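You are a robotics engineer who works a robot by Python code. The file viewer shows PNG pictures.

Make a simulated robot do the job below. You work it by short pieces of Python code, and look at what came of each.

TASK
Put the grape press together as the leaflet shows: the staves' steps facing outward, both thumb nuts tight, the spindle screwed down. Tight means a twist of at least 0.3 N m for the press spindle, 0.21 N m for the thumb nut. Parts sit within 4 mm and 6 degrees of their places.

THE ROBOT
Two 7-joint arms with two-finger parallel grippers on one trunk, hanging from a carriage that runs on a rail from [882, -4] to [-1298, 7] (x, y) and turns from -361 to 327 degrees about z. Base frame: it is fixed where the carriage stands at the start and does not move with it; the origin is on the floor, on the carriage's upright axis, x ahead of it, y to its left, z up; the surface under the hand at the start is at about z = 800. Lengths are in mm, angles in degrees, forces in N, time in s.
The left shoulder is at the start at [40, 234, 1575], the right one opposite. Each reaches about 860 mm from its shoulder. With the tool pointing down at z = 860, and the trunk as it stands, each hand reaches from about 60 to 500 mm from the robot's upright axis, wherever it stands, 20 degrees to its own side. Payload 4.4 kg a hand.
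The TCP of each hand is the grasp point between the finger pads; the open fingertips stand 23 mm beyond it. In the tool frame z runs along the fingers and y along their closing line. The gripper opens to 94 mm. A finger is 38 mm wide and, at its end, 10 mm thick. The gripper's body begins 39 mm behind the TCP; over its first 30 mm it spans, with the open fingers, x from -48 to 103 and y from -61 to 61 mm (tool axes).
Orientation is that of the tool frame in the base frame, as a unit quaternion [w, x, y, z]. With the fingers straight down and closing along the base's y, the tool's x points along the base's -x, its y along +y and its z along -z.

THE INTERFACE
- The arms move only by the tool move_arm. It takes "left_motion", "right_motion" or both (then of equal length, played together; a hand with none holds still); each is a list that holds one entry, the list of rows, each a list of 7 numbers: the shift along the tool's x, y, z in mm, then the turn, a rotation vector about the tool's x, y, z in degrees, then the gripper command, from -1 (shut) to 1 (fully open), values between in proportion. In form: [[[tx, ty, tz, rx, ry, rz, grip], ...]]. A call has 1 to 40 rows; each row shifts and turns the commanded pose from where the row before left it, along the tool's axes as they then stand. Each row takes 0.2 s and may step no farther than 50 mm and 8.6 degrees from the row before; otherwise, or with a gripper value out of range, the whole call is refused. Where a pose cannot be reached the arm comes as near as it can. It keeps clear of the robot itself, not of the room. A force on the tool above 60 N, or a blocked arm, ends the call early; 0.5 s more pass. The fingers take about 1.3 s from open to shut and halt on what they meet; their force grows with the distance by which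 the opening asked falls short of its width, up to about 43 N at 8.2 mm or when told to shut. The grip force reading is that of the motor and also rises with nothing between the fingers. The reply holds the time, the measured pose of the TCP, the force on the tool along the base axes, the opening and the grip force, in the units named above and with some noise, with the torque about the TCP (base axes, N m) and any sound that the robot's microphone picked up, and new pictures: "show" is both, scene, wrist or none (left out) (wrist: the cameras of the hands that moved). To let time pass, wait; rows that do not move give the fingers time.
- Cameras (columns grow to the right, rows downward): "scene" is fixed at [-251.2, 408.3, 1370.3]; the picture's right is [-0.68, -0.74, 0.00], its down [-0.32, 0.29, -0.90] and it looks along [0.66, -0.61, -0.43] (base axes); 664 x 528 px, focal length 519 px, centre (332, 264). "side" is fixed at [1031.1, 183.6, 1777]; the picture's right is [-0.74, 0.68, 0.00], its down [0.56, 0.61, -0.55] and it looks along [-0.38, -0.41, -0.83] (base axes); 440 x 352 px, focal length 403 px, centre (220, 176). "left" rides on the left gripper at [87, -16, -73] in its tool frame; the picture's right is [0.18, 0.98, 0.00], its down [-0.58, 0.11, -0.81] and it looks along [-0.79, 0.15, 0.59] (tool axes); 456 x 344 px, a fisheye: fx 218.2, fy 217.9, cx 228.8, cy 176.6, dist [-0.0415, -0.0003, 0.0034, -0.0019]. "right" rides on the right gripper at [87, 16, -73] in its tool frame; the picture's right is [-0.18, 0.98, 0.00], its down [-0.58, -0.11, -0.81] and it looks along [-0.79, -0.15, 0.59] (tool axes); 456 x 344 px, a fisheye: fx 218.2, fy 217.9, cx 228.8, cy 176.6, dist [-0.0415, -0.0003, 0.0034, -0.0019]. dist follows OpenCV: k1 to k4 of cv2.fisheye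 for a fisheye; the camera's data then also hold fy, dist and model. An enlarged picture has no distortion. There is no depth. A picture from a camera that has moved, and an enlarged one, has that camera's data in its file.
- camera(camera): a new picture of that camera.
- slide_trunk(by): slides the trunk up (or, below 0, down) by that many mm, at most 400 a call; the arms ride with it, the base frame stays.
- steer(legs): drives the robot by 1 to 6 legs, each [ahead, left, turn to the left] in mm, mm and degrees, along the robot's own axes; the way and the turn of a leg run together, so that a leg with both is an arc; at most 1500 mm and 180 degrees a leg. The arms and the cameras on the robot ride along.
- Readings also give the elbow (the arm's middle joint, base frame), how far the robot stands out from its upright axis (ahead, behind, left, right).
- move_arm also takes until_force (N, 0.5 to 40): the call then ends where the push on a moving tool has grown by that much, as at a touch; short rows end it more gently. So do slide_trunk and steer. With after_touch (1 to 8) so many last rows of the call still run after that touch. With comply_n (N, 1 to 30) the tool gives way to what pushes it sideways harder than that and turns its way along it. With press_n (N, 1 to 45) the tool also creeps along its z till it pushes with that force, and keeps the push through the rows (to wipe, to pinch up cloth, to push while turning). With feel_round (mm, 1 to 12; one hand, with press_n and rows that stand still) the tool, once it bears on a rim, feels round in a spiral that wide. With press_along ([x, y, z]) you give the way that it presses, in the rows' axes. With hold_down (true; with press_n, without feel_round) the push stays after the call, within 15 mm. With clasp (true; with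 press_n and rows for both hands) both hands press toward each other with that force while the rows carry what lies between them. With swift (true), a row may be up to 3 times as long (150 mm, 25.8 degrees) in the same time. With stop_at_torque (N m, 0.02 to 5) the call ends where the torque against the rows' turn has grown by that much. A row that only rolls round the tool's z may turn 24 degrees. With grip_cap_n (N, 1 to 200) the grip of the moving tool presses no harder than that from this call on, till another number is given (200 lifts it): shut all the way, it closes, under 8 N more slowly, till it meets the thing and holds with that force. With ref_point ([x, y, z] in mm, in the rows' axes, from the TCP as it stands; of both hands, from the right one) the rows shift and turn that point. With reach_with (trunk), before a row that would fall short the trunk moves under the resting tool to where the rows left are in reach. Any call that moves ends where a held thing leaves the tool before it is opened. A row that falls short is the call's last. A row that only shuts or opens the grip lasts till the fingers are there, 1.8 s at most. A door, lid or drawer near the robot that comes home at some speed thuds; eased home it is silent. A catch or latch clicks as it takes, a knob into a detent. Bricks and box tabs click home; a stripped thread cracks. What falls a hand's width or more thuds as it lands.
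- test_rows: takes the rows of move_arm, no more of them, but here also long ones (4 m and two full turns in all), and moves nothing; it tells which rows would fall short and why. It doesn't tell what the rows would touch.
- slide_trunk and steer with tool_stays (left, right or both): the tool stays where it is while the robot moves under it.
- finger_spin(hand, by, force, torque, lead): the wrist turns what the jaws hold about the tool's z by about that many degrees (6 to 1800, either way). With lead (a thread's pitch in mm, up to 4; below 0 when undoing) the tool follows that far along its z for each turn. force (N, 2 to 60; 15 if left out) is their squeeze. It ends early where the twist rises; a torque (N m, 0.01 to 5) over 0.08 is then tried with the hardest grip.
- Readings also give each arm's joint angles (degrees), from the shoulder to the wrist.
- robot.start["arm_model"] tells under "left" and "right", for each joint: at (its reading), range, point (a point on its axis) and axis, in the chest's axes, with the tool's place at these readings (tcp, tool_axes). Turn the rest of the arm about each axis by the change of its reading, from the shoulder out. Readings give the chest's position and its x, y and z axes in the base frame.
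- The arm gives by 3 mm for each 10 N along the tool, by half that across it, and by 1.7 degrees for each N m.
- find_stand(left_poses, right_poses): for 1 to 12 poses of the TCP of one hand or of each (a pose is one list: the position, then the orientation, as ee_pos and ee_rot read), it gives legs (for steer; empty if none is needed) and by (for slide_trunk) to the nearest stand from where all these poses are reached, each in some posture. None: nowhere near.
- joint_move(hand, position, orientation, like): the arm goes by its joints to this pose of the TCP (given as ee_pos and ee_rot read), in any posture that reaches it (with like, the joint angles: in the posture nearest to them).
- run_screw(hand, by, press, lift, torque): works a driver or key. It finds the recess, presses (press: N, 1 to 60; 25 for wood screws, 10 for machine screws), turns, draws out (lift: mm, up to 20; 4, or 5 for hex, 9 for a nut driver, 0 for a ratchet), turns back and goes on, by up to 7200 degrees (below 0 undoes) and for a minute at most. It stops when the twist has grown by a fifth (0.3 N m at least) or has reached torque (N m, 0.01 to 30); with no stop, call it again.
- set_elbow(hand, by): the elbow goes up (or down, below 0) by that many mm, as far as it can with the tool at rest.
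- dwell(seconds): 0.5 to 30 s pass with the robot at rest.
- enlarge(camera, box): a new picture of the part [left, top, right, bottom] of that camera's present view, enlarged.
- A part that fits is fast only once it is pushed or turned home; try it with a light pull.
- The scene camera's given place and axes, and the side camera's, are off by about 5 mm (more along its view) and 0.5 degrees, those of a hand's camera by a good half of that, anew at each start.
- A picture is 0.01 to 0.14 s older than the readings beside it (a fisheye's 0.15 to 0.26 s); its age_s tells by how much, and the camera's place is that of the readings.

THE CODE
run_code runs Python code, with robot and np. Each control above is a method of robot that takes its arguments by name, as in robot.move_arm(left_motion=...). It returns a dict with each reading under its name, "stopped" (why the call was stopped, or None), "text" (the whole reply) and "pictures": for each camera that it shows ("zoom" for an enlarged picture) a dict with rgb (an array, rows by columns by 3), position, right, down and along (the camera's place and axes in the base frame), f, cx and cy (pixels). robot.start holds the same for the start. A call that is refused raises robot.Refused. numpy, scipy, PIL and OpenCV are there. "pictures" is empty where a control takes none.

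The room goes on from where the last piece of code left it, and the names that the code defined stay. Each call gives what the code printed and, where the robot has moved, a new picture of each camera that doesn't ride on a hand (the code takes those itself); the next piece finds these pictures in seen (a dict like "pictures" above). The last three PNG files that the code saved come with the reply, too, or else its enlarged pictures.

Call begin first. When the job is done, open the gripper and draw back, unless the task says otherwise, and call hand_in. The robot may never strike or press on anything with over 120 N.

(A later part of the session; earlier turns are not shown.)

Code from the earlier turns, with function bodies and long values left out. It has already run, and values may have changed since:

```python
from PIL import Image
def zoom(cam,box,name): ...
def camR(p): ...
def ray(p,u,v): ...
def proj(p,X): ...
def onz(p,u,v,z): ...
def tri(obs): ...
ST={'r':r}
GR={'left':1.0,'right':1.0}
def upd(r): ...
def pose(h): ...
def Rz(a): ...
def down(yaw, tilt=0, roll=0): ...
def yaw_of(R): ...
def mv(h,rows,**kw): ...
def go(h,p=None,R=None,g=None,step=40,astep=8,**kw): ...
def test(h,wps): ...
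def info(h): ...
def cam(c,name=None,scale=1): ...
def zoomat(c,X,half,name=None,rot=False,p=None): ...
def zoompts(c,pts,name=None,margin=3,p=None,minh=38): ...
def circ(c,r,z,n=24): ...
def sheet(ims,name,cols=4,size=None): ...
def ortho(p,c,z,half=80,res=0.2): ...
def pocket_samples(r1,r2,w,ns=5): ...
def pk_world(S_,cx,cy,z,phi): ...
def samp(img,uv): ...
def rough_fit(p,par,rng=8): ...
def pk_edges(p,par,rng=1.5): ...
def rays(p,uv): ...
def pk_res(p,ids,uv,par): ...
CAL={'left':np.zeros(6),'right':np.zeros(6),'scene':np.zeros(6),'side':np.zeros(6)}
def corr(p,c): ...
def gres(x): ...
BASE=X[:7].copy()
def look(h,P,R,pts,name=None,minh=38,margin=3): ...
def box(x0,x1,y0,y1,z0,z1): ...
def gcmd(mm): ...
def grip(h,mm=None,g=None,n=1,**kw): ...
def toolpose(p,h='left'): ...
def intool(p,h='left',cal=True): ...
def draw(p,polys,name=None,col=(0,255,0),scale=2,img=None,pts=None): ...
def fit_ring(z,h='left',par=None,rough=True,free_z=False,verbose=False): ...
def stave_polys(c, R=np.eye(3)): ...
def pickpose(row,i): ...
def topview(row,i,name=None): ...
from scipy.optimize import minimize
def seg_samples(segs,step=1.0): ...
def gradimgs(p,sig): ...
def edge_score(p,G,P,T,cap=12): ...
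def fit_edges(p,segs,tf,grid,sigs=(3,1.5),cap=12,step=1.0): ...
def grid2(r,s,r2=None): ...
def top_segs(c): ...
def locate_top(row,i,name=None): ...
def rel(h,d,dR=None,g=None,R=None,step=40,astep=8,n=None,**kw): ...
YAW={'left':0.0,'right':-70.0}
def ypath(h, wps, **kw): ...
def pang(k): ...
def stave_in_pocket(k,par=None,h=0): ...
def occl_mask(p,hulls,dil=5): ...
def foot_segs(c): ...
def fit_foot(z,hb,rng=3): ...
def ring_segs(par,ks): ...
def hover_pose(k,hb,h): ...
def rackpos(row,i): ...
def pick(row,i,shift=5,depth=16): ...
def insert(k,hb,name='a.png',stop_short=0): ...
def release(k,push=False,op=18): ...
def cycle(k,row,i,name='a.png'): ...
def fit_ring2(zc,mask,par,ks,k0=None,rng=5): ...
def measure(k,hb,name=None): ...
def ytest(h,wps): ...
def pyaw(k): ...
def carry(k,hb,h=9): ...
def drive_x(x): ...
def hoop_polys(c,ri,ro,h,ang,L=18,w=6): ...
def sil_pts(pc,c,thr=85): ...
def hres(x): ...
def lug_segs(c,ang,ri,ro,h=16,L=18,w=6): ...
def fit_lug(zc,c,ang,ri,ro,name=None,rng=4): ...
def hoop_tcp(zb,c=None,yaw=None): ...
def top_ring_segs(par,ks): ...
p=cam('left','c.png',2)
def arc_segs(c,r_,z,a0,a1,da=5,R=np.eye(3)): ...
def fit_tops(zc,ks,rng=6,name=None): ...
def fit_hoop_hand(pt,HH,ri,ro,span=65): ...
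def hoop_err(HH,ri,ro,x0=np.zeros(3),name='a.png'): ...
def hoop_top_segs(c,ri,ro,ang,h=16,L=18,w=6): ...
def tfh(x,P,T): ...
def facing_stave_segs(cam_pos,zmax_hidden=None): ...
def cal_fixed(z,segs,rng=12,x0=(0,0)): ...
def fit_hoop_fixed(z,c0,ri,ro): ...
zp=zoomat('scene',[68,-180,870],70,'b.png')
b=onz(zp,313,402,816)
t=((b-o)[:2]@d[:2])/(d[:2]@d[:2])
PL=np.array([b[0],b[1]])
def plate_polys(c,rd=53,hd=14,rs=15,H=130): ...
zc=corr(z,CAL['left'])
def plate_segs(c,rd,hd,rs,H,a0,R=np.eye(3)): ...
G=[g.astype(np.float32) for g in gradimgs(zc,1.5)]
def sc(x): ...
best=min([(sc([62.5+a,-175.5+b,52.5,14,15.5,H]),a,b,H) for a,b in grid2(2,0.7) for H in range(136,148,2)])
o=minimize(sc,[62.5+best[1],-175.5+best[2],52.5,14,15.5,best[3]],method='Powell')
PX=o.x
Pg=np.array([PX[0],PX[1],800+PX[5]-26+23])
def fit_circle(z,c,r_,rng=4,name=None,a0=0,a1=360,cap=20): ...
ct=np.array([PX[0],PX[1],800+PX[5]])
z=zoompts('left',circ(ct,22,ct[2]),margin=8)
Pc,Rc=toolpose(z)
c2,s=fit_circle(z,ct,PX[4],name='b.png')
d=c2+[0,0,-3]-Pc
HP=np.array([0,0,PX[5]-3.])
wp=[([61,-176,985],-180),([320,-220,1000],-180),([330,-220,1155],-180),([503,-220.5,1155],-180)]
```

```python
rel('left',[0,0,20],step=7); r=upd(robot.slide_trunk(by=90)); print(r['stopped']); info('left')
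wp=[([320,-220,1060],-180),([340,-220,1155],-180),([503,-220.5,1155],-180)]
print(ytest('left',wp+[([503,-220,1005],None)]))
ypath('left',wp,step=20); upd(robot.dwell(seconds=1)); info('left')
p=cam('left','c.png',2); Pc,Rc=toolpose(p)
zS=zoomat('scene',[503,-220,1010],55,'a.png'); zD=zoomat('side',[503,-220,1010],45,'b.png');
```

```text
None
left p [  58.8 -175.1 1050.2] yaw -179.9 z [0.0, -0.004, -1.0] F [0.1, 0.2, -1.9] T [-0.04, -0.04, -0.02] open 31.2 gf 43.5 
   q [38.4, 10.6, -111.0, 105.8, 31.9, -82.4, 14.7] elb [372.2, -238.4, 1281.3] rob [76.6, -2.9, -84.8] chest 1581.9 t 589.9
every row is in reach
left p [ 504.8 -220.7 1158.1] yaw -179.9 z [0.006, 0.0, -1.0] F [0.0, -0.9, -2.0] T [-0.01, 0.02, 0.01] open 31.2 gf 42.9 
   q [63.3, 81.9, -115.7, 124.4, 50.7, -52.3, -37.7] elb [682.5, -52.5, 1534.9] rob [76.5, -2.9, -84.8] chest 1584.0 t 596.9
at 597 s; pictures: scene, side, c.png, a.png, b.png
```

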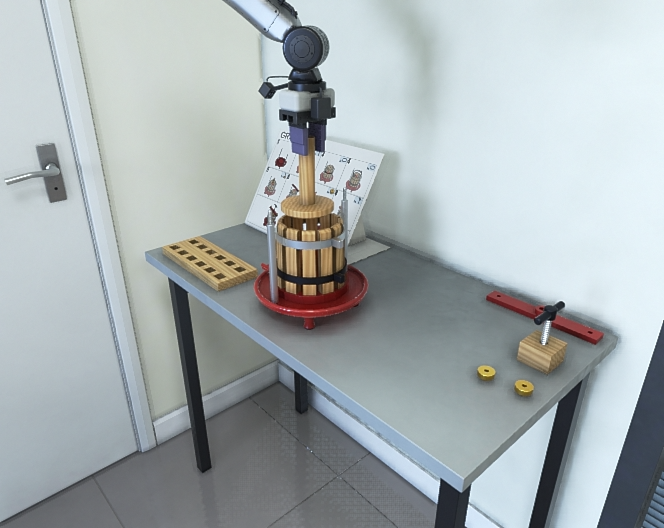

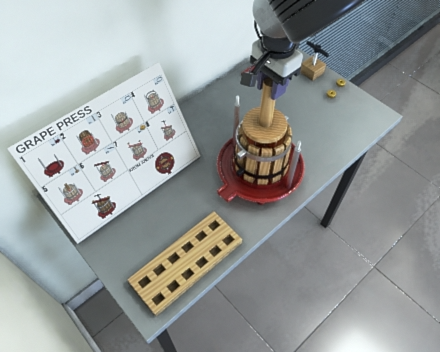

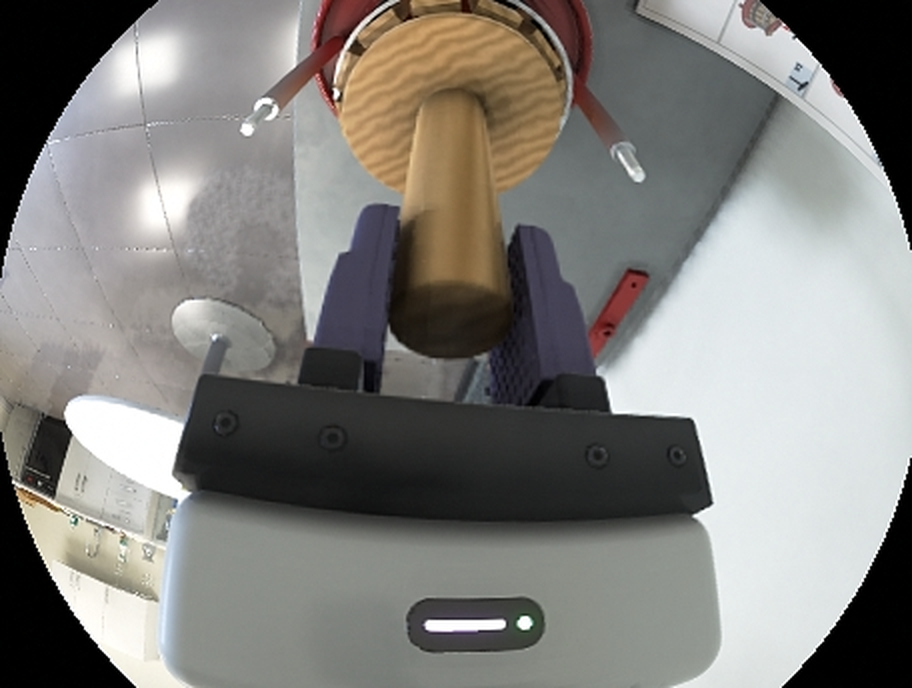

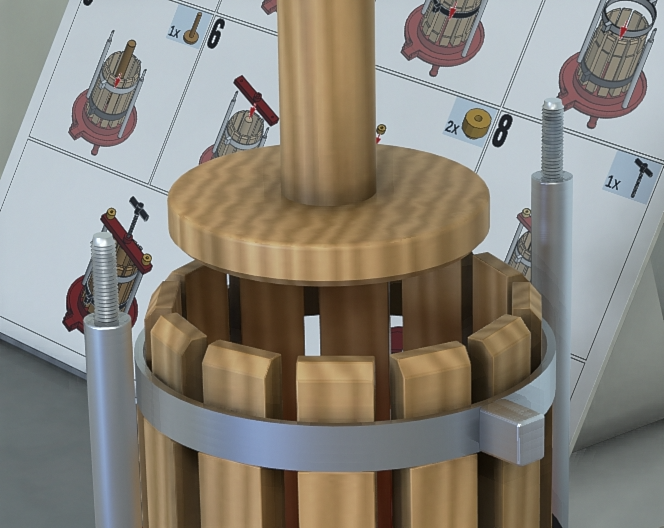

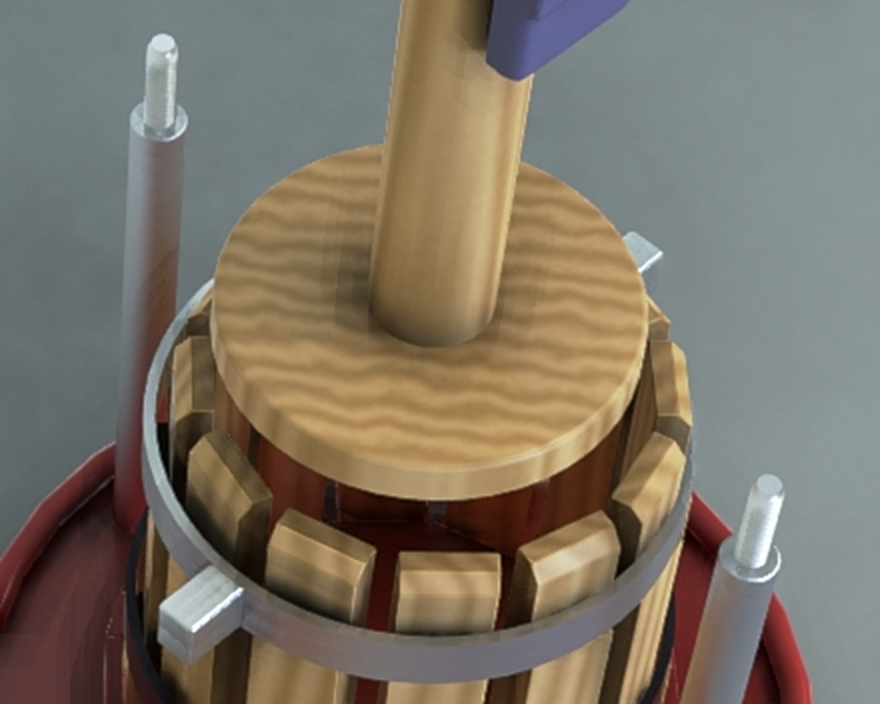

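```python
ZS=1016.0; ZT=1044.0
def post_xy(s): 
    a=np.radians(BASE[3]); return BASE[:2]+s*100*np.array([-np.sin(a),np.cos(a)])
def cyl_sil(c,r_,z0,z1,cp):
    v=np.array(cp[:2])-c[:2]; v/=np.linalg.norm(v); n=np.array([-v[1],v[0]])
    return [(np.r_[c[:2]+s*r_*n,z0],np.r_[c[:2]+s*r_*n,z1]) for s in(1,-1)]
def post_segs(c,cp,zs=ZS):
    v=np.array(cp[:2])-c[:2]; a0=np.degrees(np.arctan2(v[1],v[0]))
    return cyl_sil(c,7,zs-30,zs,cp)+arc_segs([c[0],c[1],zs],7,0,a0-140,a0+140,20)+cyl_sil(c,3.8,zs+3,zs+24,cp)
def imfit(z,segs,c,rng=10,st=0.5,cap=12,step=2):
    R=camR(z); v=c-z['position']; v/=np.linalg.norm(v); e1=R[:,0]-v*(v@R[:,0]); e1/=np.linalg.norm(e1); e2=np.cross(v,e1)
    x,s=fit_edges(z,segs,lambda x,P,T:(P+e1*x[0]+e2*x[1],T),grid2(rng,st),sigs=(1.5,0.9),cap=cap,step=step)
    d=e1*x[0]+e2*x[1]; return proj(z,c+d)[0],[np.array(s_)+d for s_ in segs]
def two(zs,segf,c,imgs=None,**kw):
    obs=[]
    for j,z in enumerate(zs):
        uv,sg=imfit(z,segf(z['position']),np.array(c,float),**kw); obs.append((z,*uv))
        if imgs is not None: imgs[j]=draw(z,sg,img=imgs[j])
    return tri(obs)
imgs=[None,None]; PP=[]
for s in(1,-1):
    c=np.r_[post_xy(s),ZS]; X_,res=two([zS,zD],lambda cp:post_segs(c,cp),c,imgs); PP.append(X_); print('post',X_,res)
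def disc_segs(c,cp,rd=53.3):
    v=cp-c; a0=np.degrees(np.arctan2(v[1],v[0])); return arc_segs(c,rd,12,a0-150,a0+150,5)+arc_segs(c,rd,0,a0-80,a0+80,5)+arc_segs(c,15.7,12,a0-80,a0+80,10)+cyl_sil(c,15.7,c[2]+14,c[2]+50,cp)
c=Pc+Rc@HP; X_,res=two([zS,zD],lambda cp:disc_segs(c,cp),c,imgs); mid=(PP[0]+PP[1])/2
print('disc',X_,res,'mid',mid,'rel',X_-mid,'hand',c, 'span',PP[0]-PP[1])
Image.fromarray(imgs[0]).save('a.png'); Image.fromarray(imgs[1]).save('b.png')
```

```text
post [ 499.66 -122.43 1016.03] [1.58, 1.58]
post [ 505.61 -322.54 1016.59] [0.64, 0.64]
disc [ 509.21 -222.37 1020.99] [0.84, 0.84] mid [ 502.63 -222.49 1016.31] rel [6.58 0.12 4.68] hand [ 504.62 -220.72 1016.86] span [ -5.95 200.11  -0.56]
at 597 s; pictures: a.png, b.png
```

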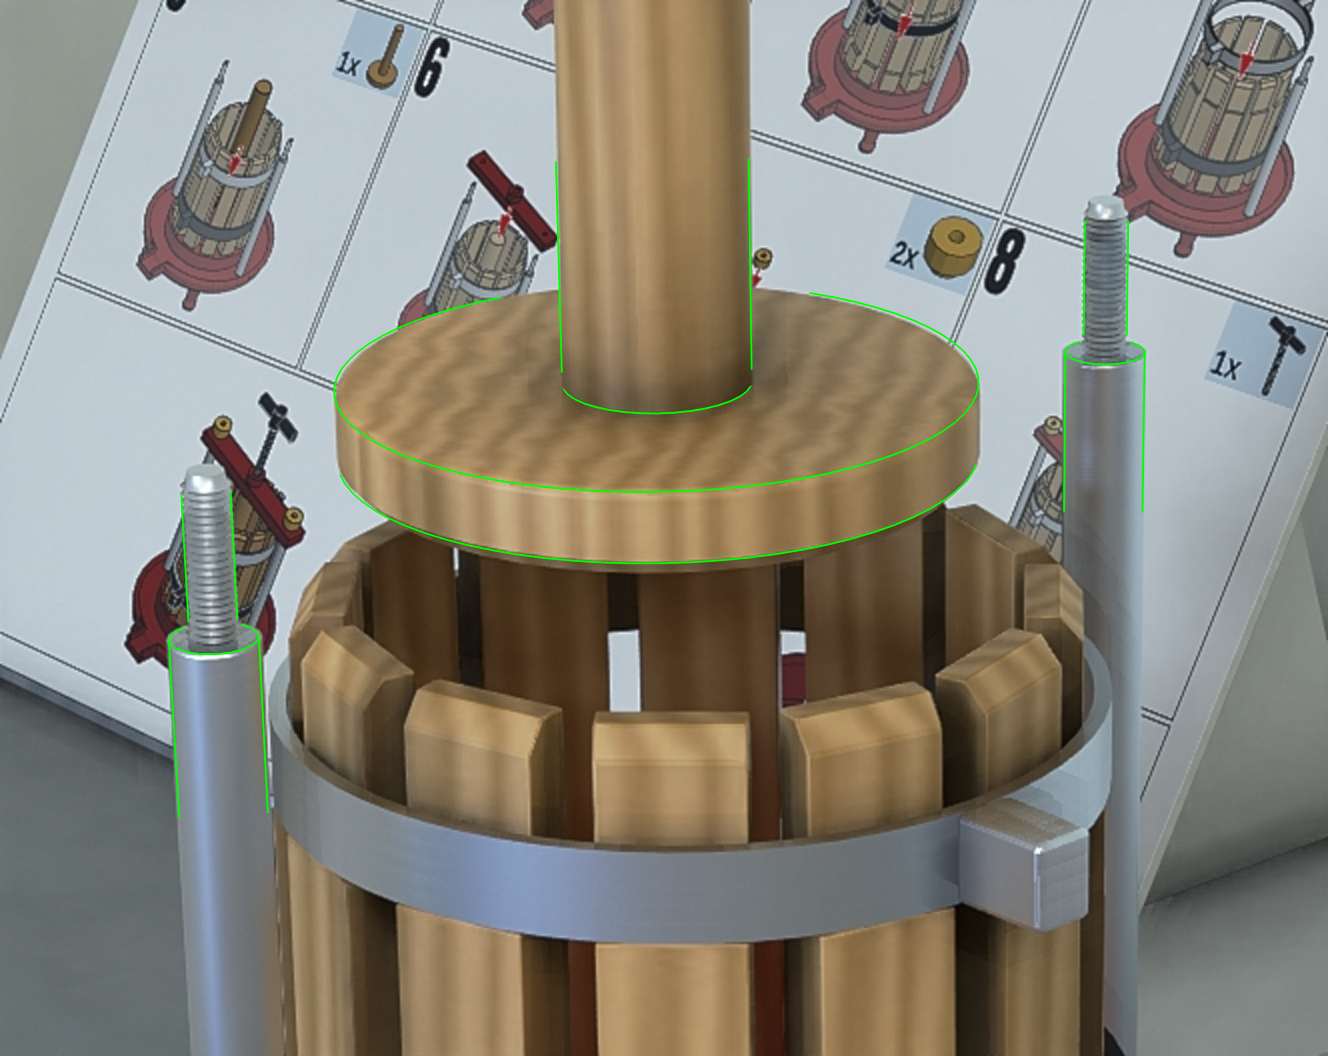

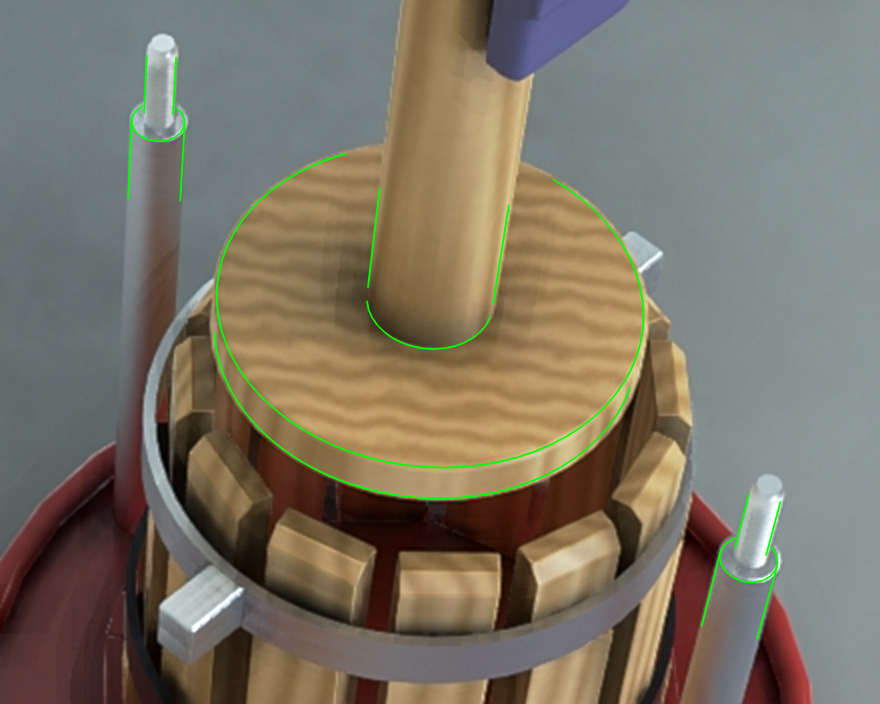

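```python
def disc_segs(c,cp,rd=53.4):
    v=cp-c; a0=np.degrees(np.arctan2(v[1],v[0])); return arc_segs(c,rd,13,a0-150,a0+150,5)+arc_segs(c,rd,0,a0-80,a0+80,5)+arc_segs(c,15.8,13,a0-80,a0+80,10)+cyl_sil(c,15.8,c[2]+14,c[2]+50,cp)
MID=mid.copy(); MID[2]=ZS
rel('left',[-5.3,0,-17],down(-180)@pose('left')[1].T,step=9); upd(robot.dwell(seconds=1)); info('left')
zS=zoomat('scene',[503,-220,1010],55); zD=zoomat('side',[503,-220,1010],45); imgs=[None,None]
c=np.array([503,-222,1004.]); X_,res=two([zS,zD],lambda cp:disc_segs(c,cp),c,imgs); print('disc',X_,res,X_-MID)
Image.fromarray(imgs[0]).save('a.png'); Image.fromarray(imgs[1]).save('b.png')
P,R=pose('left'); zoompts('left',circ([503,-220],62,1000),'c.png');
```

```text
left p [ 499.6 -220.3 1140.4] yaw 179.9 z [-0.004, 0.002, -1.0] F [0.2, 0.5, -1.1] T [0.01, 0.04, 0.01] open 31.2 gf 43.0 
   q [66.8, 79.1, -121.9, 122.8, 49.1, -49.7, -34.9] elb [679.7, -66.8, 1528.1] rob [76.5, -2.9, -84.8] chest 1581.7 t 598.6
disc [ 501.45 -222.78 1002.41] [0.55, 0.55] [ -1.18  -0.29 -13.59]
at 599 s; pictures: scene, side, a.png, b.png, c.png
```

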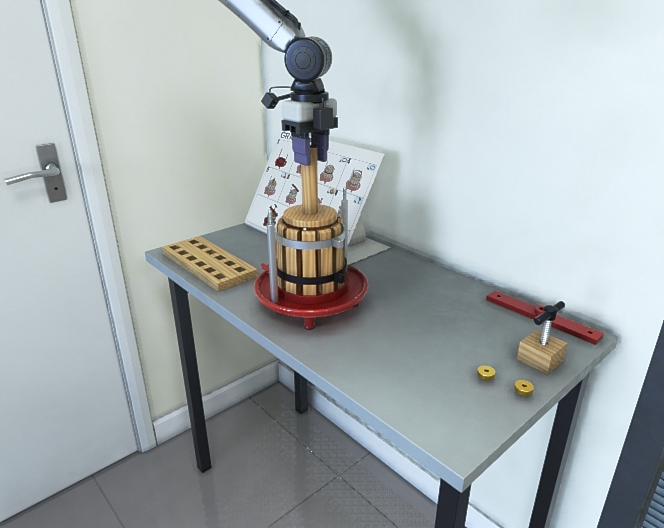

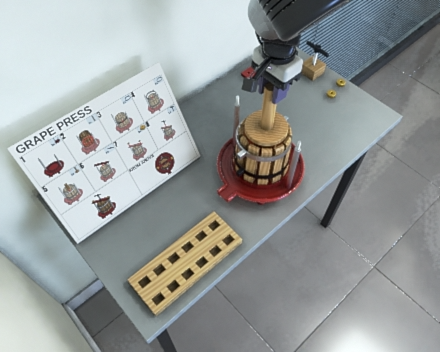

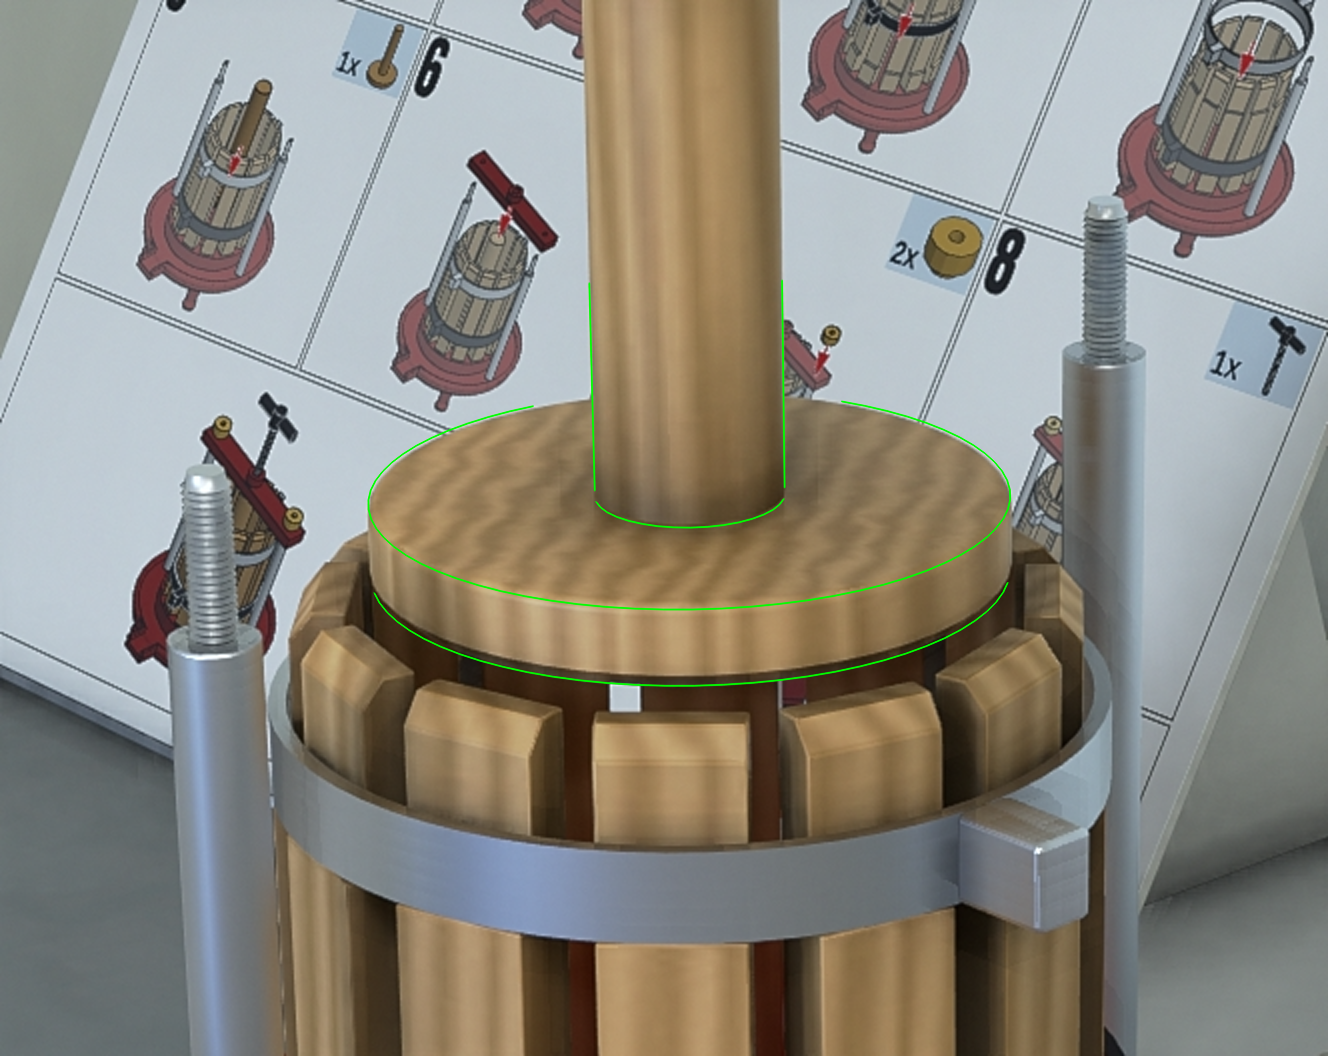

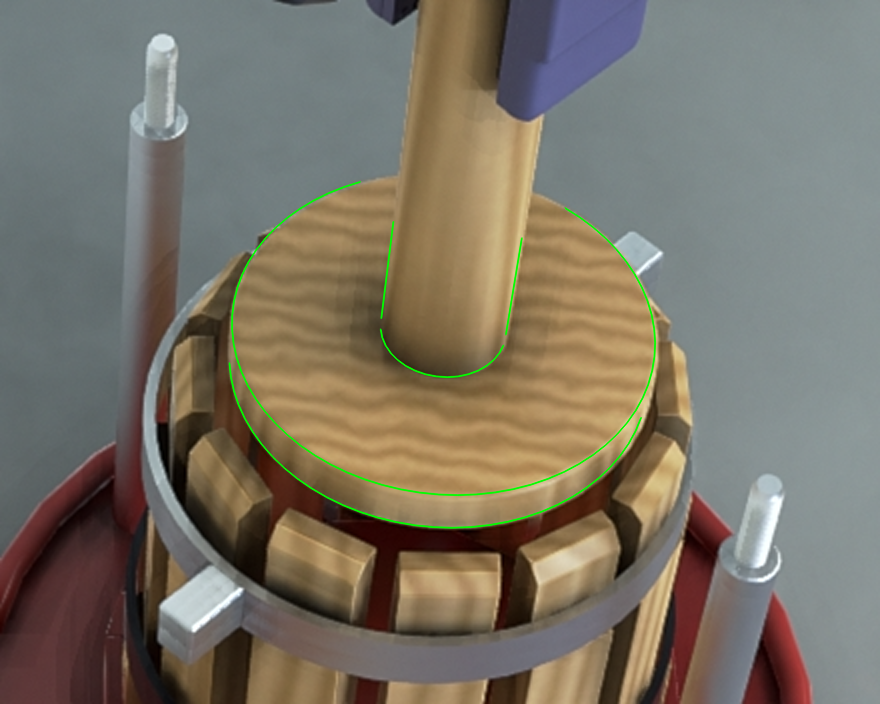

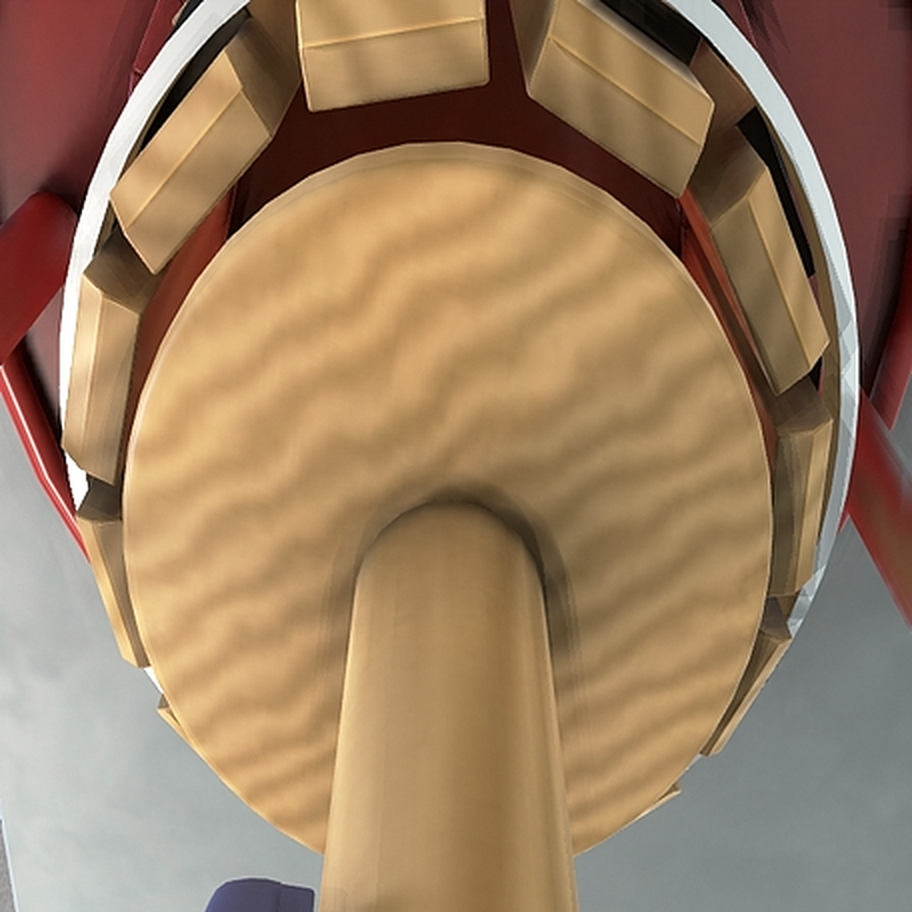

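```python
rel('left',[1.2,0.3,-2]); r=rel('left',[0,0,-16],step=2,until_force=3); info('left')
if not r['stopped']:
    r=rel('left',[0,0,-(pose('left')[0][2]-1016)],step=6,until_force=4); info('left')
if not r['stopped']:
    r=rel('left',[0,0,-16],step=2,until_force=5); info('left')
upd(robot.dwell(seconds=1)); print(ST['r']['left_mean force'])
cam('left','a.png',2); zoomat('scene',[503,-220,960],70,'b.png');
```

```text
left p [ 500.3 -220.8 1121.1] yaw 179.8 z [-0.006, 0.002, -1.0] F [0.3, 0.0, -2.4] T [0.0, -0.02, -0.01] open 31.2 gf 42.9 
   q [64.6, 77.0, -122.1, 120.1, 47.5, -47.5, -33.5] elb [677.1, -76.2, 1521.1] rob [76.5, -2.9, -84.8] chest 1581.7 t 601.2
left p [ 498.7 -219.5 1016.3] yaw 179.8 z [-0.004, 0.002, -1.0] F [0.2, -0.6, -0.8] T [0.0, 0.03, -0.03] open 31.2 gf 44.0 
   q [52.1, 64.3, -121.2, 102.8, 40.9, -36.6, -26.0] elb [647.8, -123.3, 1455.5] rob [76.5, -2.9, -84.8] chest 1581.7 t 605.9
STOPPED: stopped in row 8 (left hand): the force on the tool changed by as much as was asked; the commanded pose now lies on the row's line, as far along as the tool got
left p [ 498.9 -220.  1006.2] yaw 179.9 z [-0.006, 0.002, -1.0] F [0.3, -0.3, -1.8] T [-0.02, -0.02, 0.01] open 31.2 gf 43.1 
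   q [51.0, 63.1, -120.9, 100.8, 40.7, -35.6, -25.7] elb [644.6, -129.9, 1446.5] rob [76.6, -2.9, -84.8] chest 1581.6 t 607.9
[-0.04, 0.08, -1.65]
at 609 s; pictures: scene, side, a.png, b.png
```

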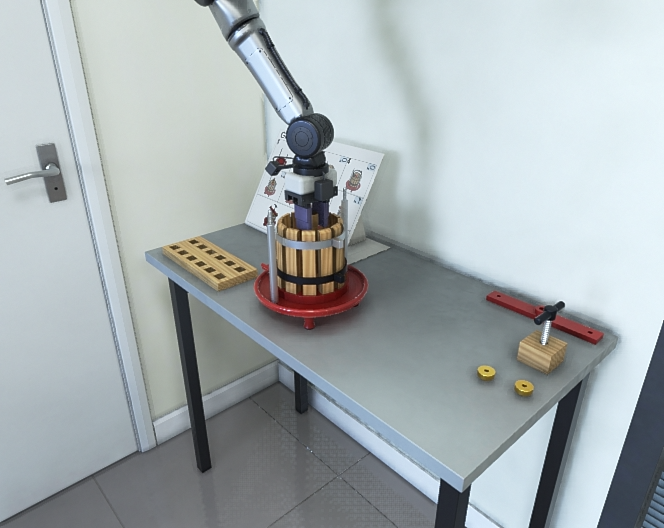

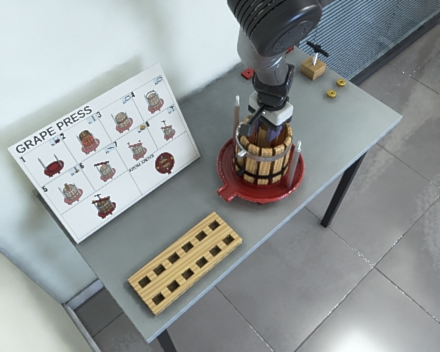

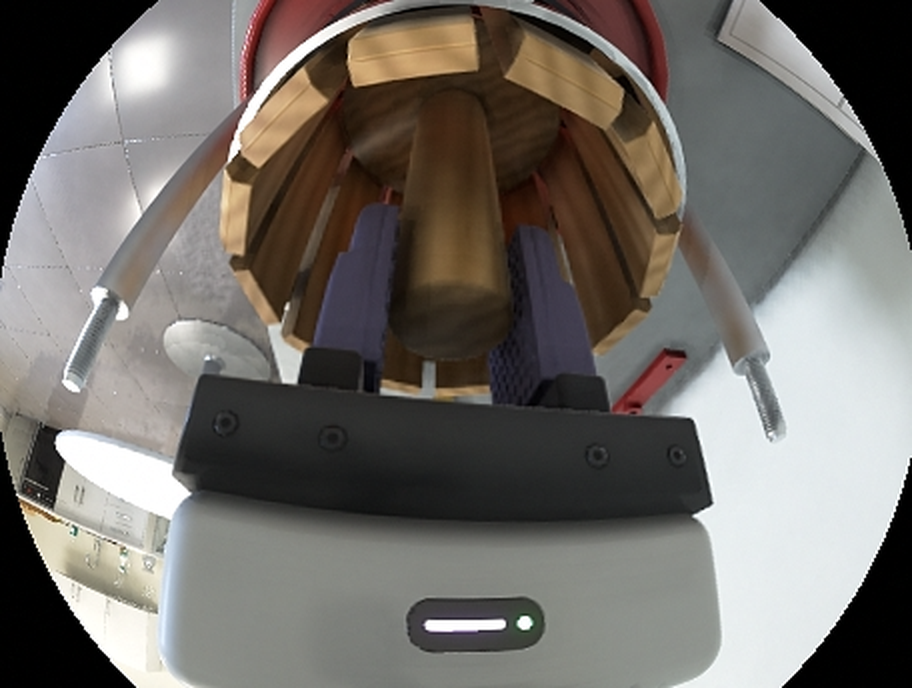

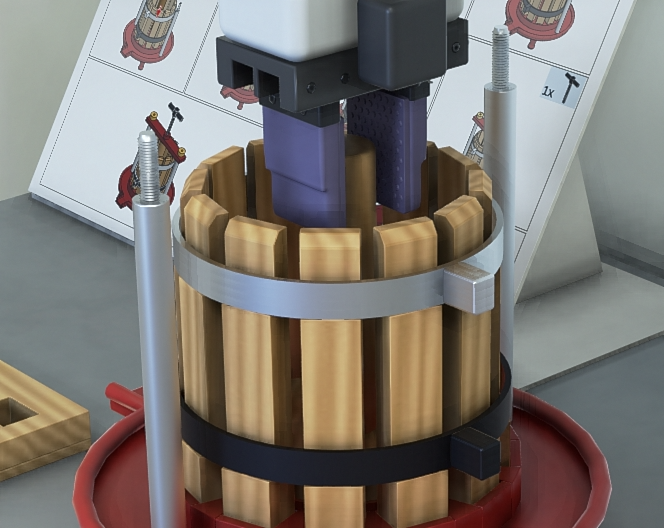

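```python
mv('left',[[0,0,0.8,0,0,0,-1]]); grip('left',44); upd(robot.dwell(seconds=0.5)); rel('left',[0,0,30],step=10); rel('left',[0,0,70],step=25)
upd(robot.dwell(seconds=0.5))
zS=zoomat('scene',[503,-220,1010],55); zD=zoomat('side',[503,-220,1010],45); imgs=[None,None]
c=np.array([503,-222,1010.]); X_,res=two([zS,zD],lambda cp:arc_segs(c,15.3,0,0,360,10)+cyl_sil(c,15.8,990,1008,cp),c,imgs,rng=6); print('stem top',X_,res,X_-MID)
sheet(imgs,'a.png',2)
GR['left']=gcmd(50)
wp=[([330,-300,1105],-170),([138,-470,1020],-90)]
print(ytest('left',wp))
```

```text
stem top [ 501.1  -221.26 1013.12] [0.99, 0.99] [-1.53  1.23 -2.88]
every row is in reach
at 614 s; pictures: scene, side
```

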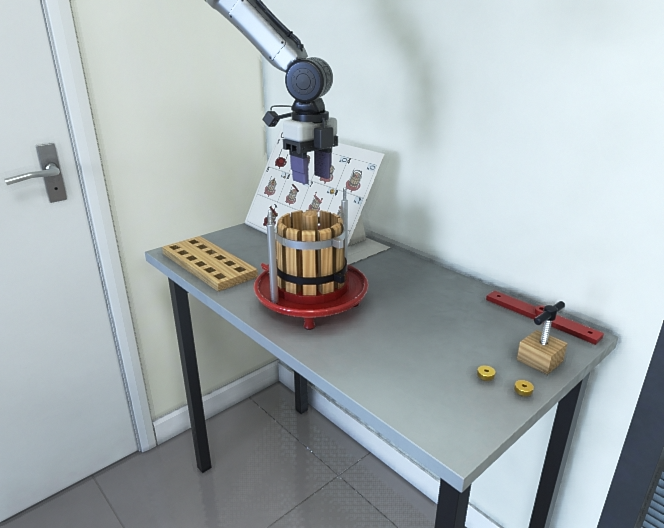

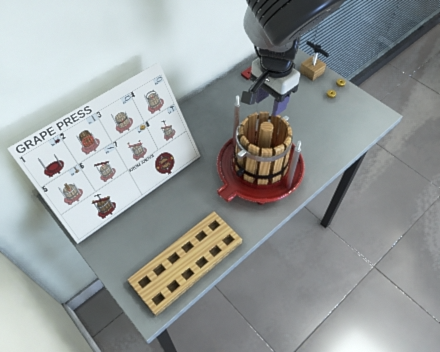

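```python
zw=zoom('scene',[290,380,450,508],'a.png'); zb=zoom('scene',[475,270,635,398],'b.png'); zb2=zoom('side',[225,15,325,95],'c.png')
```

```text
at 614 s; pictures: a.png, b.png, c.png
```

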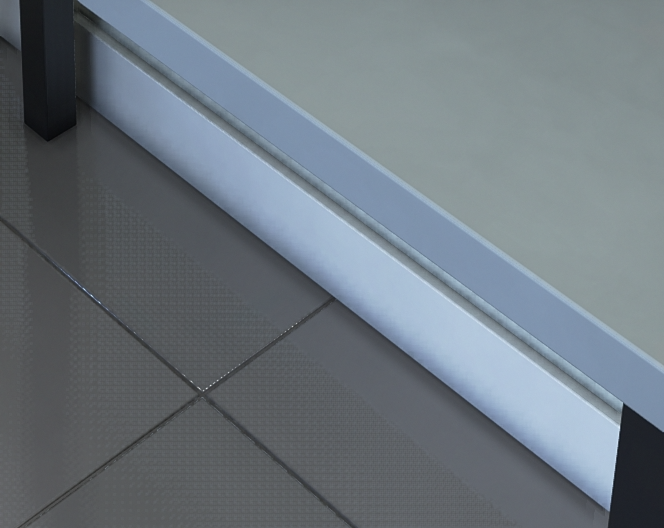

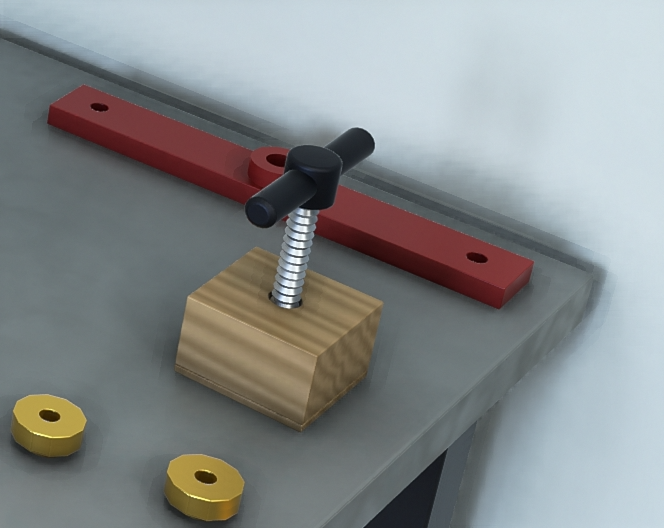

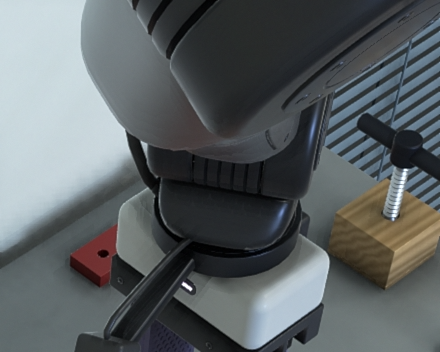

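```python
print(onz(zw,80,98,0),onz(zw,334,298,0),onz(zw,608,512,0),'leg',onz(zw,48,141,0))
print('table back',onz(zb,0,37,800),onz(zb,590,275,800))
ypath('left',wp); upd(robot.dwell(seconds=0.5)); info('left')
BARC=np.array([134,-533.])
z=zoompts('left',box(10,260,-555,-510,800,825),margin=5); zc=corr(z,CAL['left']); VBAR=[zc]
Image.fromarray(ortho(zc,BARC,812,140,0.25)).save('a.png'); cam('left','b.png',2);
```

```text
[ 986.93 -605.66    0.  ] [ 650.96 -601.65    0.  ] [ 364.2  -599.47    0.  ] leg [ 961.92 -545.76    0.  ]
table back [ 334.6  -593.89  800.  ] [   2.75 -588.1   800.  ]
left p [ 138.2 -473.1 1022.9] yaw -90.0 z [0.001, -0.001, -1.0] F [0.0, -0.8, -0.6] T [-0.01, 0.01, -0.01] open 50.2 gf 0.0 
   q [47.1, 9.5, -88.9, 63.8, 52.7, -67.4, 56.3] elb [366.9, -287.9, 1329.7] rob [76.5, -2.9, -84.8] chest 1581.7 t 617.7
at 618 s; pictures: scene, side, a.png, b.png
```

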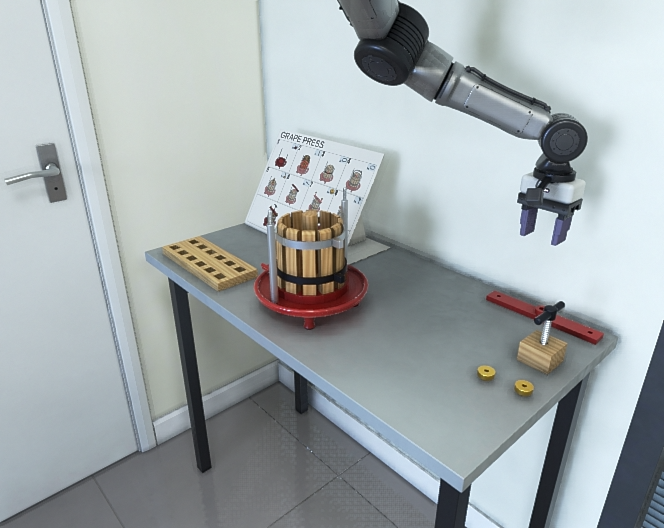

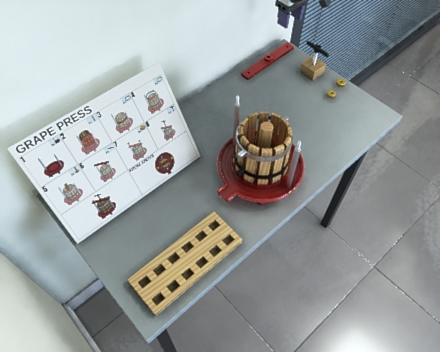

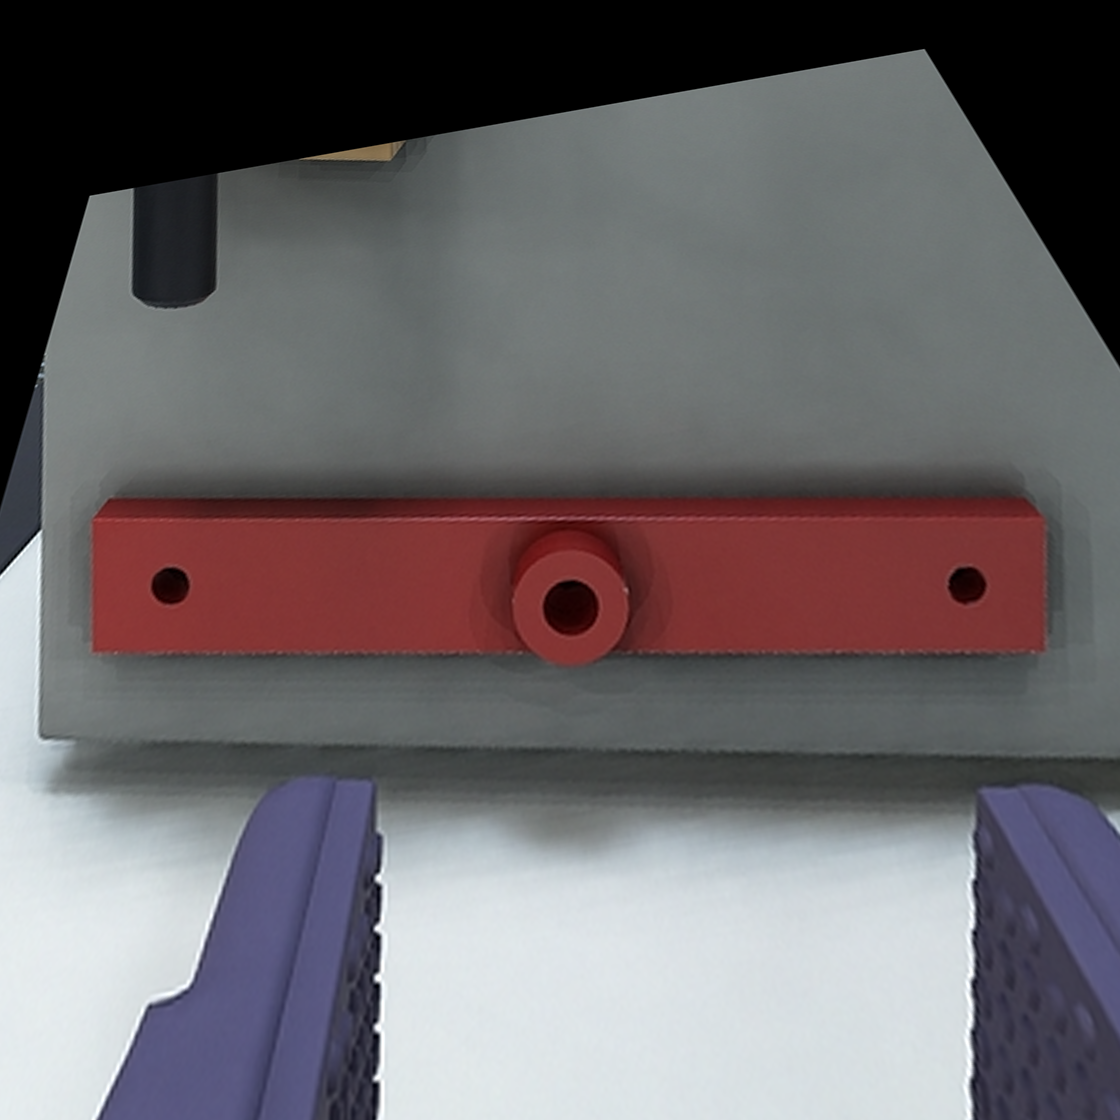

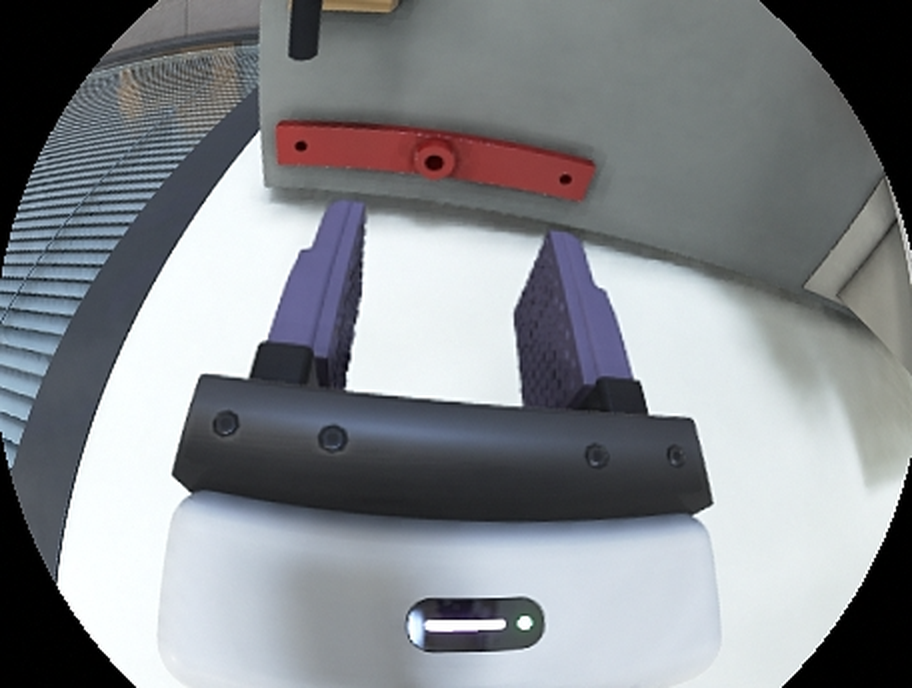

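```python
cam('right','b.png',2)
go('left',[138,-450,1110],down(-90)); r=upd(robot.slide_trunk(by=-175)); print(r['stopped']); info('left'); info('right')
print(ytest('left',[([136,-530,900],-90),([136,-539,833],-90)]))
ypath('left',[([136,-520,900],-90)],step=20); upd(robot.dwell(seconds=0.5)); info('left'); print(ST['r']['stands out'])
def bar_polys(c,ang):
    R=Rz(ang); out=[np.array([[-119,-17,z],[119,-17,z],[119,17,z],[-119,17,z]]) for z in(0,10)]
    out+=[circ([s*100,0],4.8,10) for s in(1,-1)]+[circ([0,0],14,20),circ([0,0],6.7,20),circ([0,0],14,10)]
    return [np.array(c)+o@R.T for o in out]
z=zoompts('left',box(115,157,-560,-515,800,825),margin=12); zc=corr(z,CAL['left']); draw(zc,bar_polys([136.2,-540,800],0),'a.png');
```

```text
None
left p [ 140.8 -447.6  933.7] yaw -90.2 z [0.001, -0.001, -1.0] F [0.4, -0.6, 0.3] T [0.04, -0.01, 0.01] open 50.2 gf 0.1 
   q [51.8, 17.1, -88.4, 85.5, 54.0, -78.1, 66.4] elb [417.0, -297.8, 1180.5] rob [76.5, -2.9, -84.8] chest 1405.3 t 621.4
right p [-386.8 -201.8 1016.8] yaw -110.1 z [0.003, -0.0, -1.0] F [0.6, 0.6, 0.5] T [0.01, 0.02, 0.01] open 93.9 gf 0.0 
   q [-56.4, 43.4, 31.9, 130.6, 50.3, -82.9, 34.4] elb [-440.5, 113.8, 1239.1] rob [76.5, -2.9, -84.8] chest 1405.3 t 621.4
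every row is in reach
left p [ 135.2 -520.6  898.4] yaw -90.2 z [0.001, -0.001, -1.0] F [0.2, -0.1, 0.3] T [0.0, 0.01, 0.01] open 50.2 gf 0.1 
   q [52.4, 7.8, -86.0, 61.1, 57.1, -71.6, 52.1] elb [358.6, -315.1, 1178.2] rob [76.5, -2.9, -84.8] chest 1405.2 t 623.3
[578.0, 235.0, 327.0, 581.0]
at 623 s; pictures: scene, side, b.png, a.png
```

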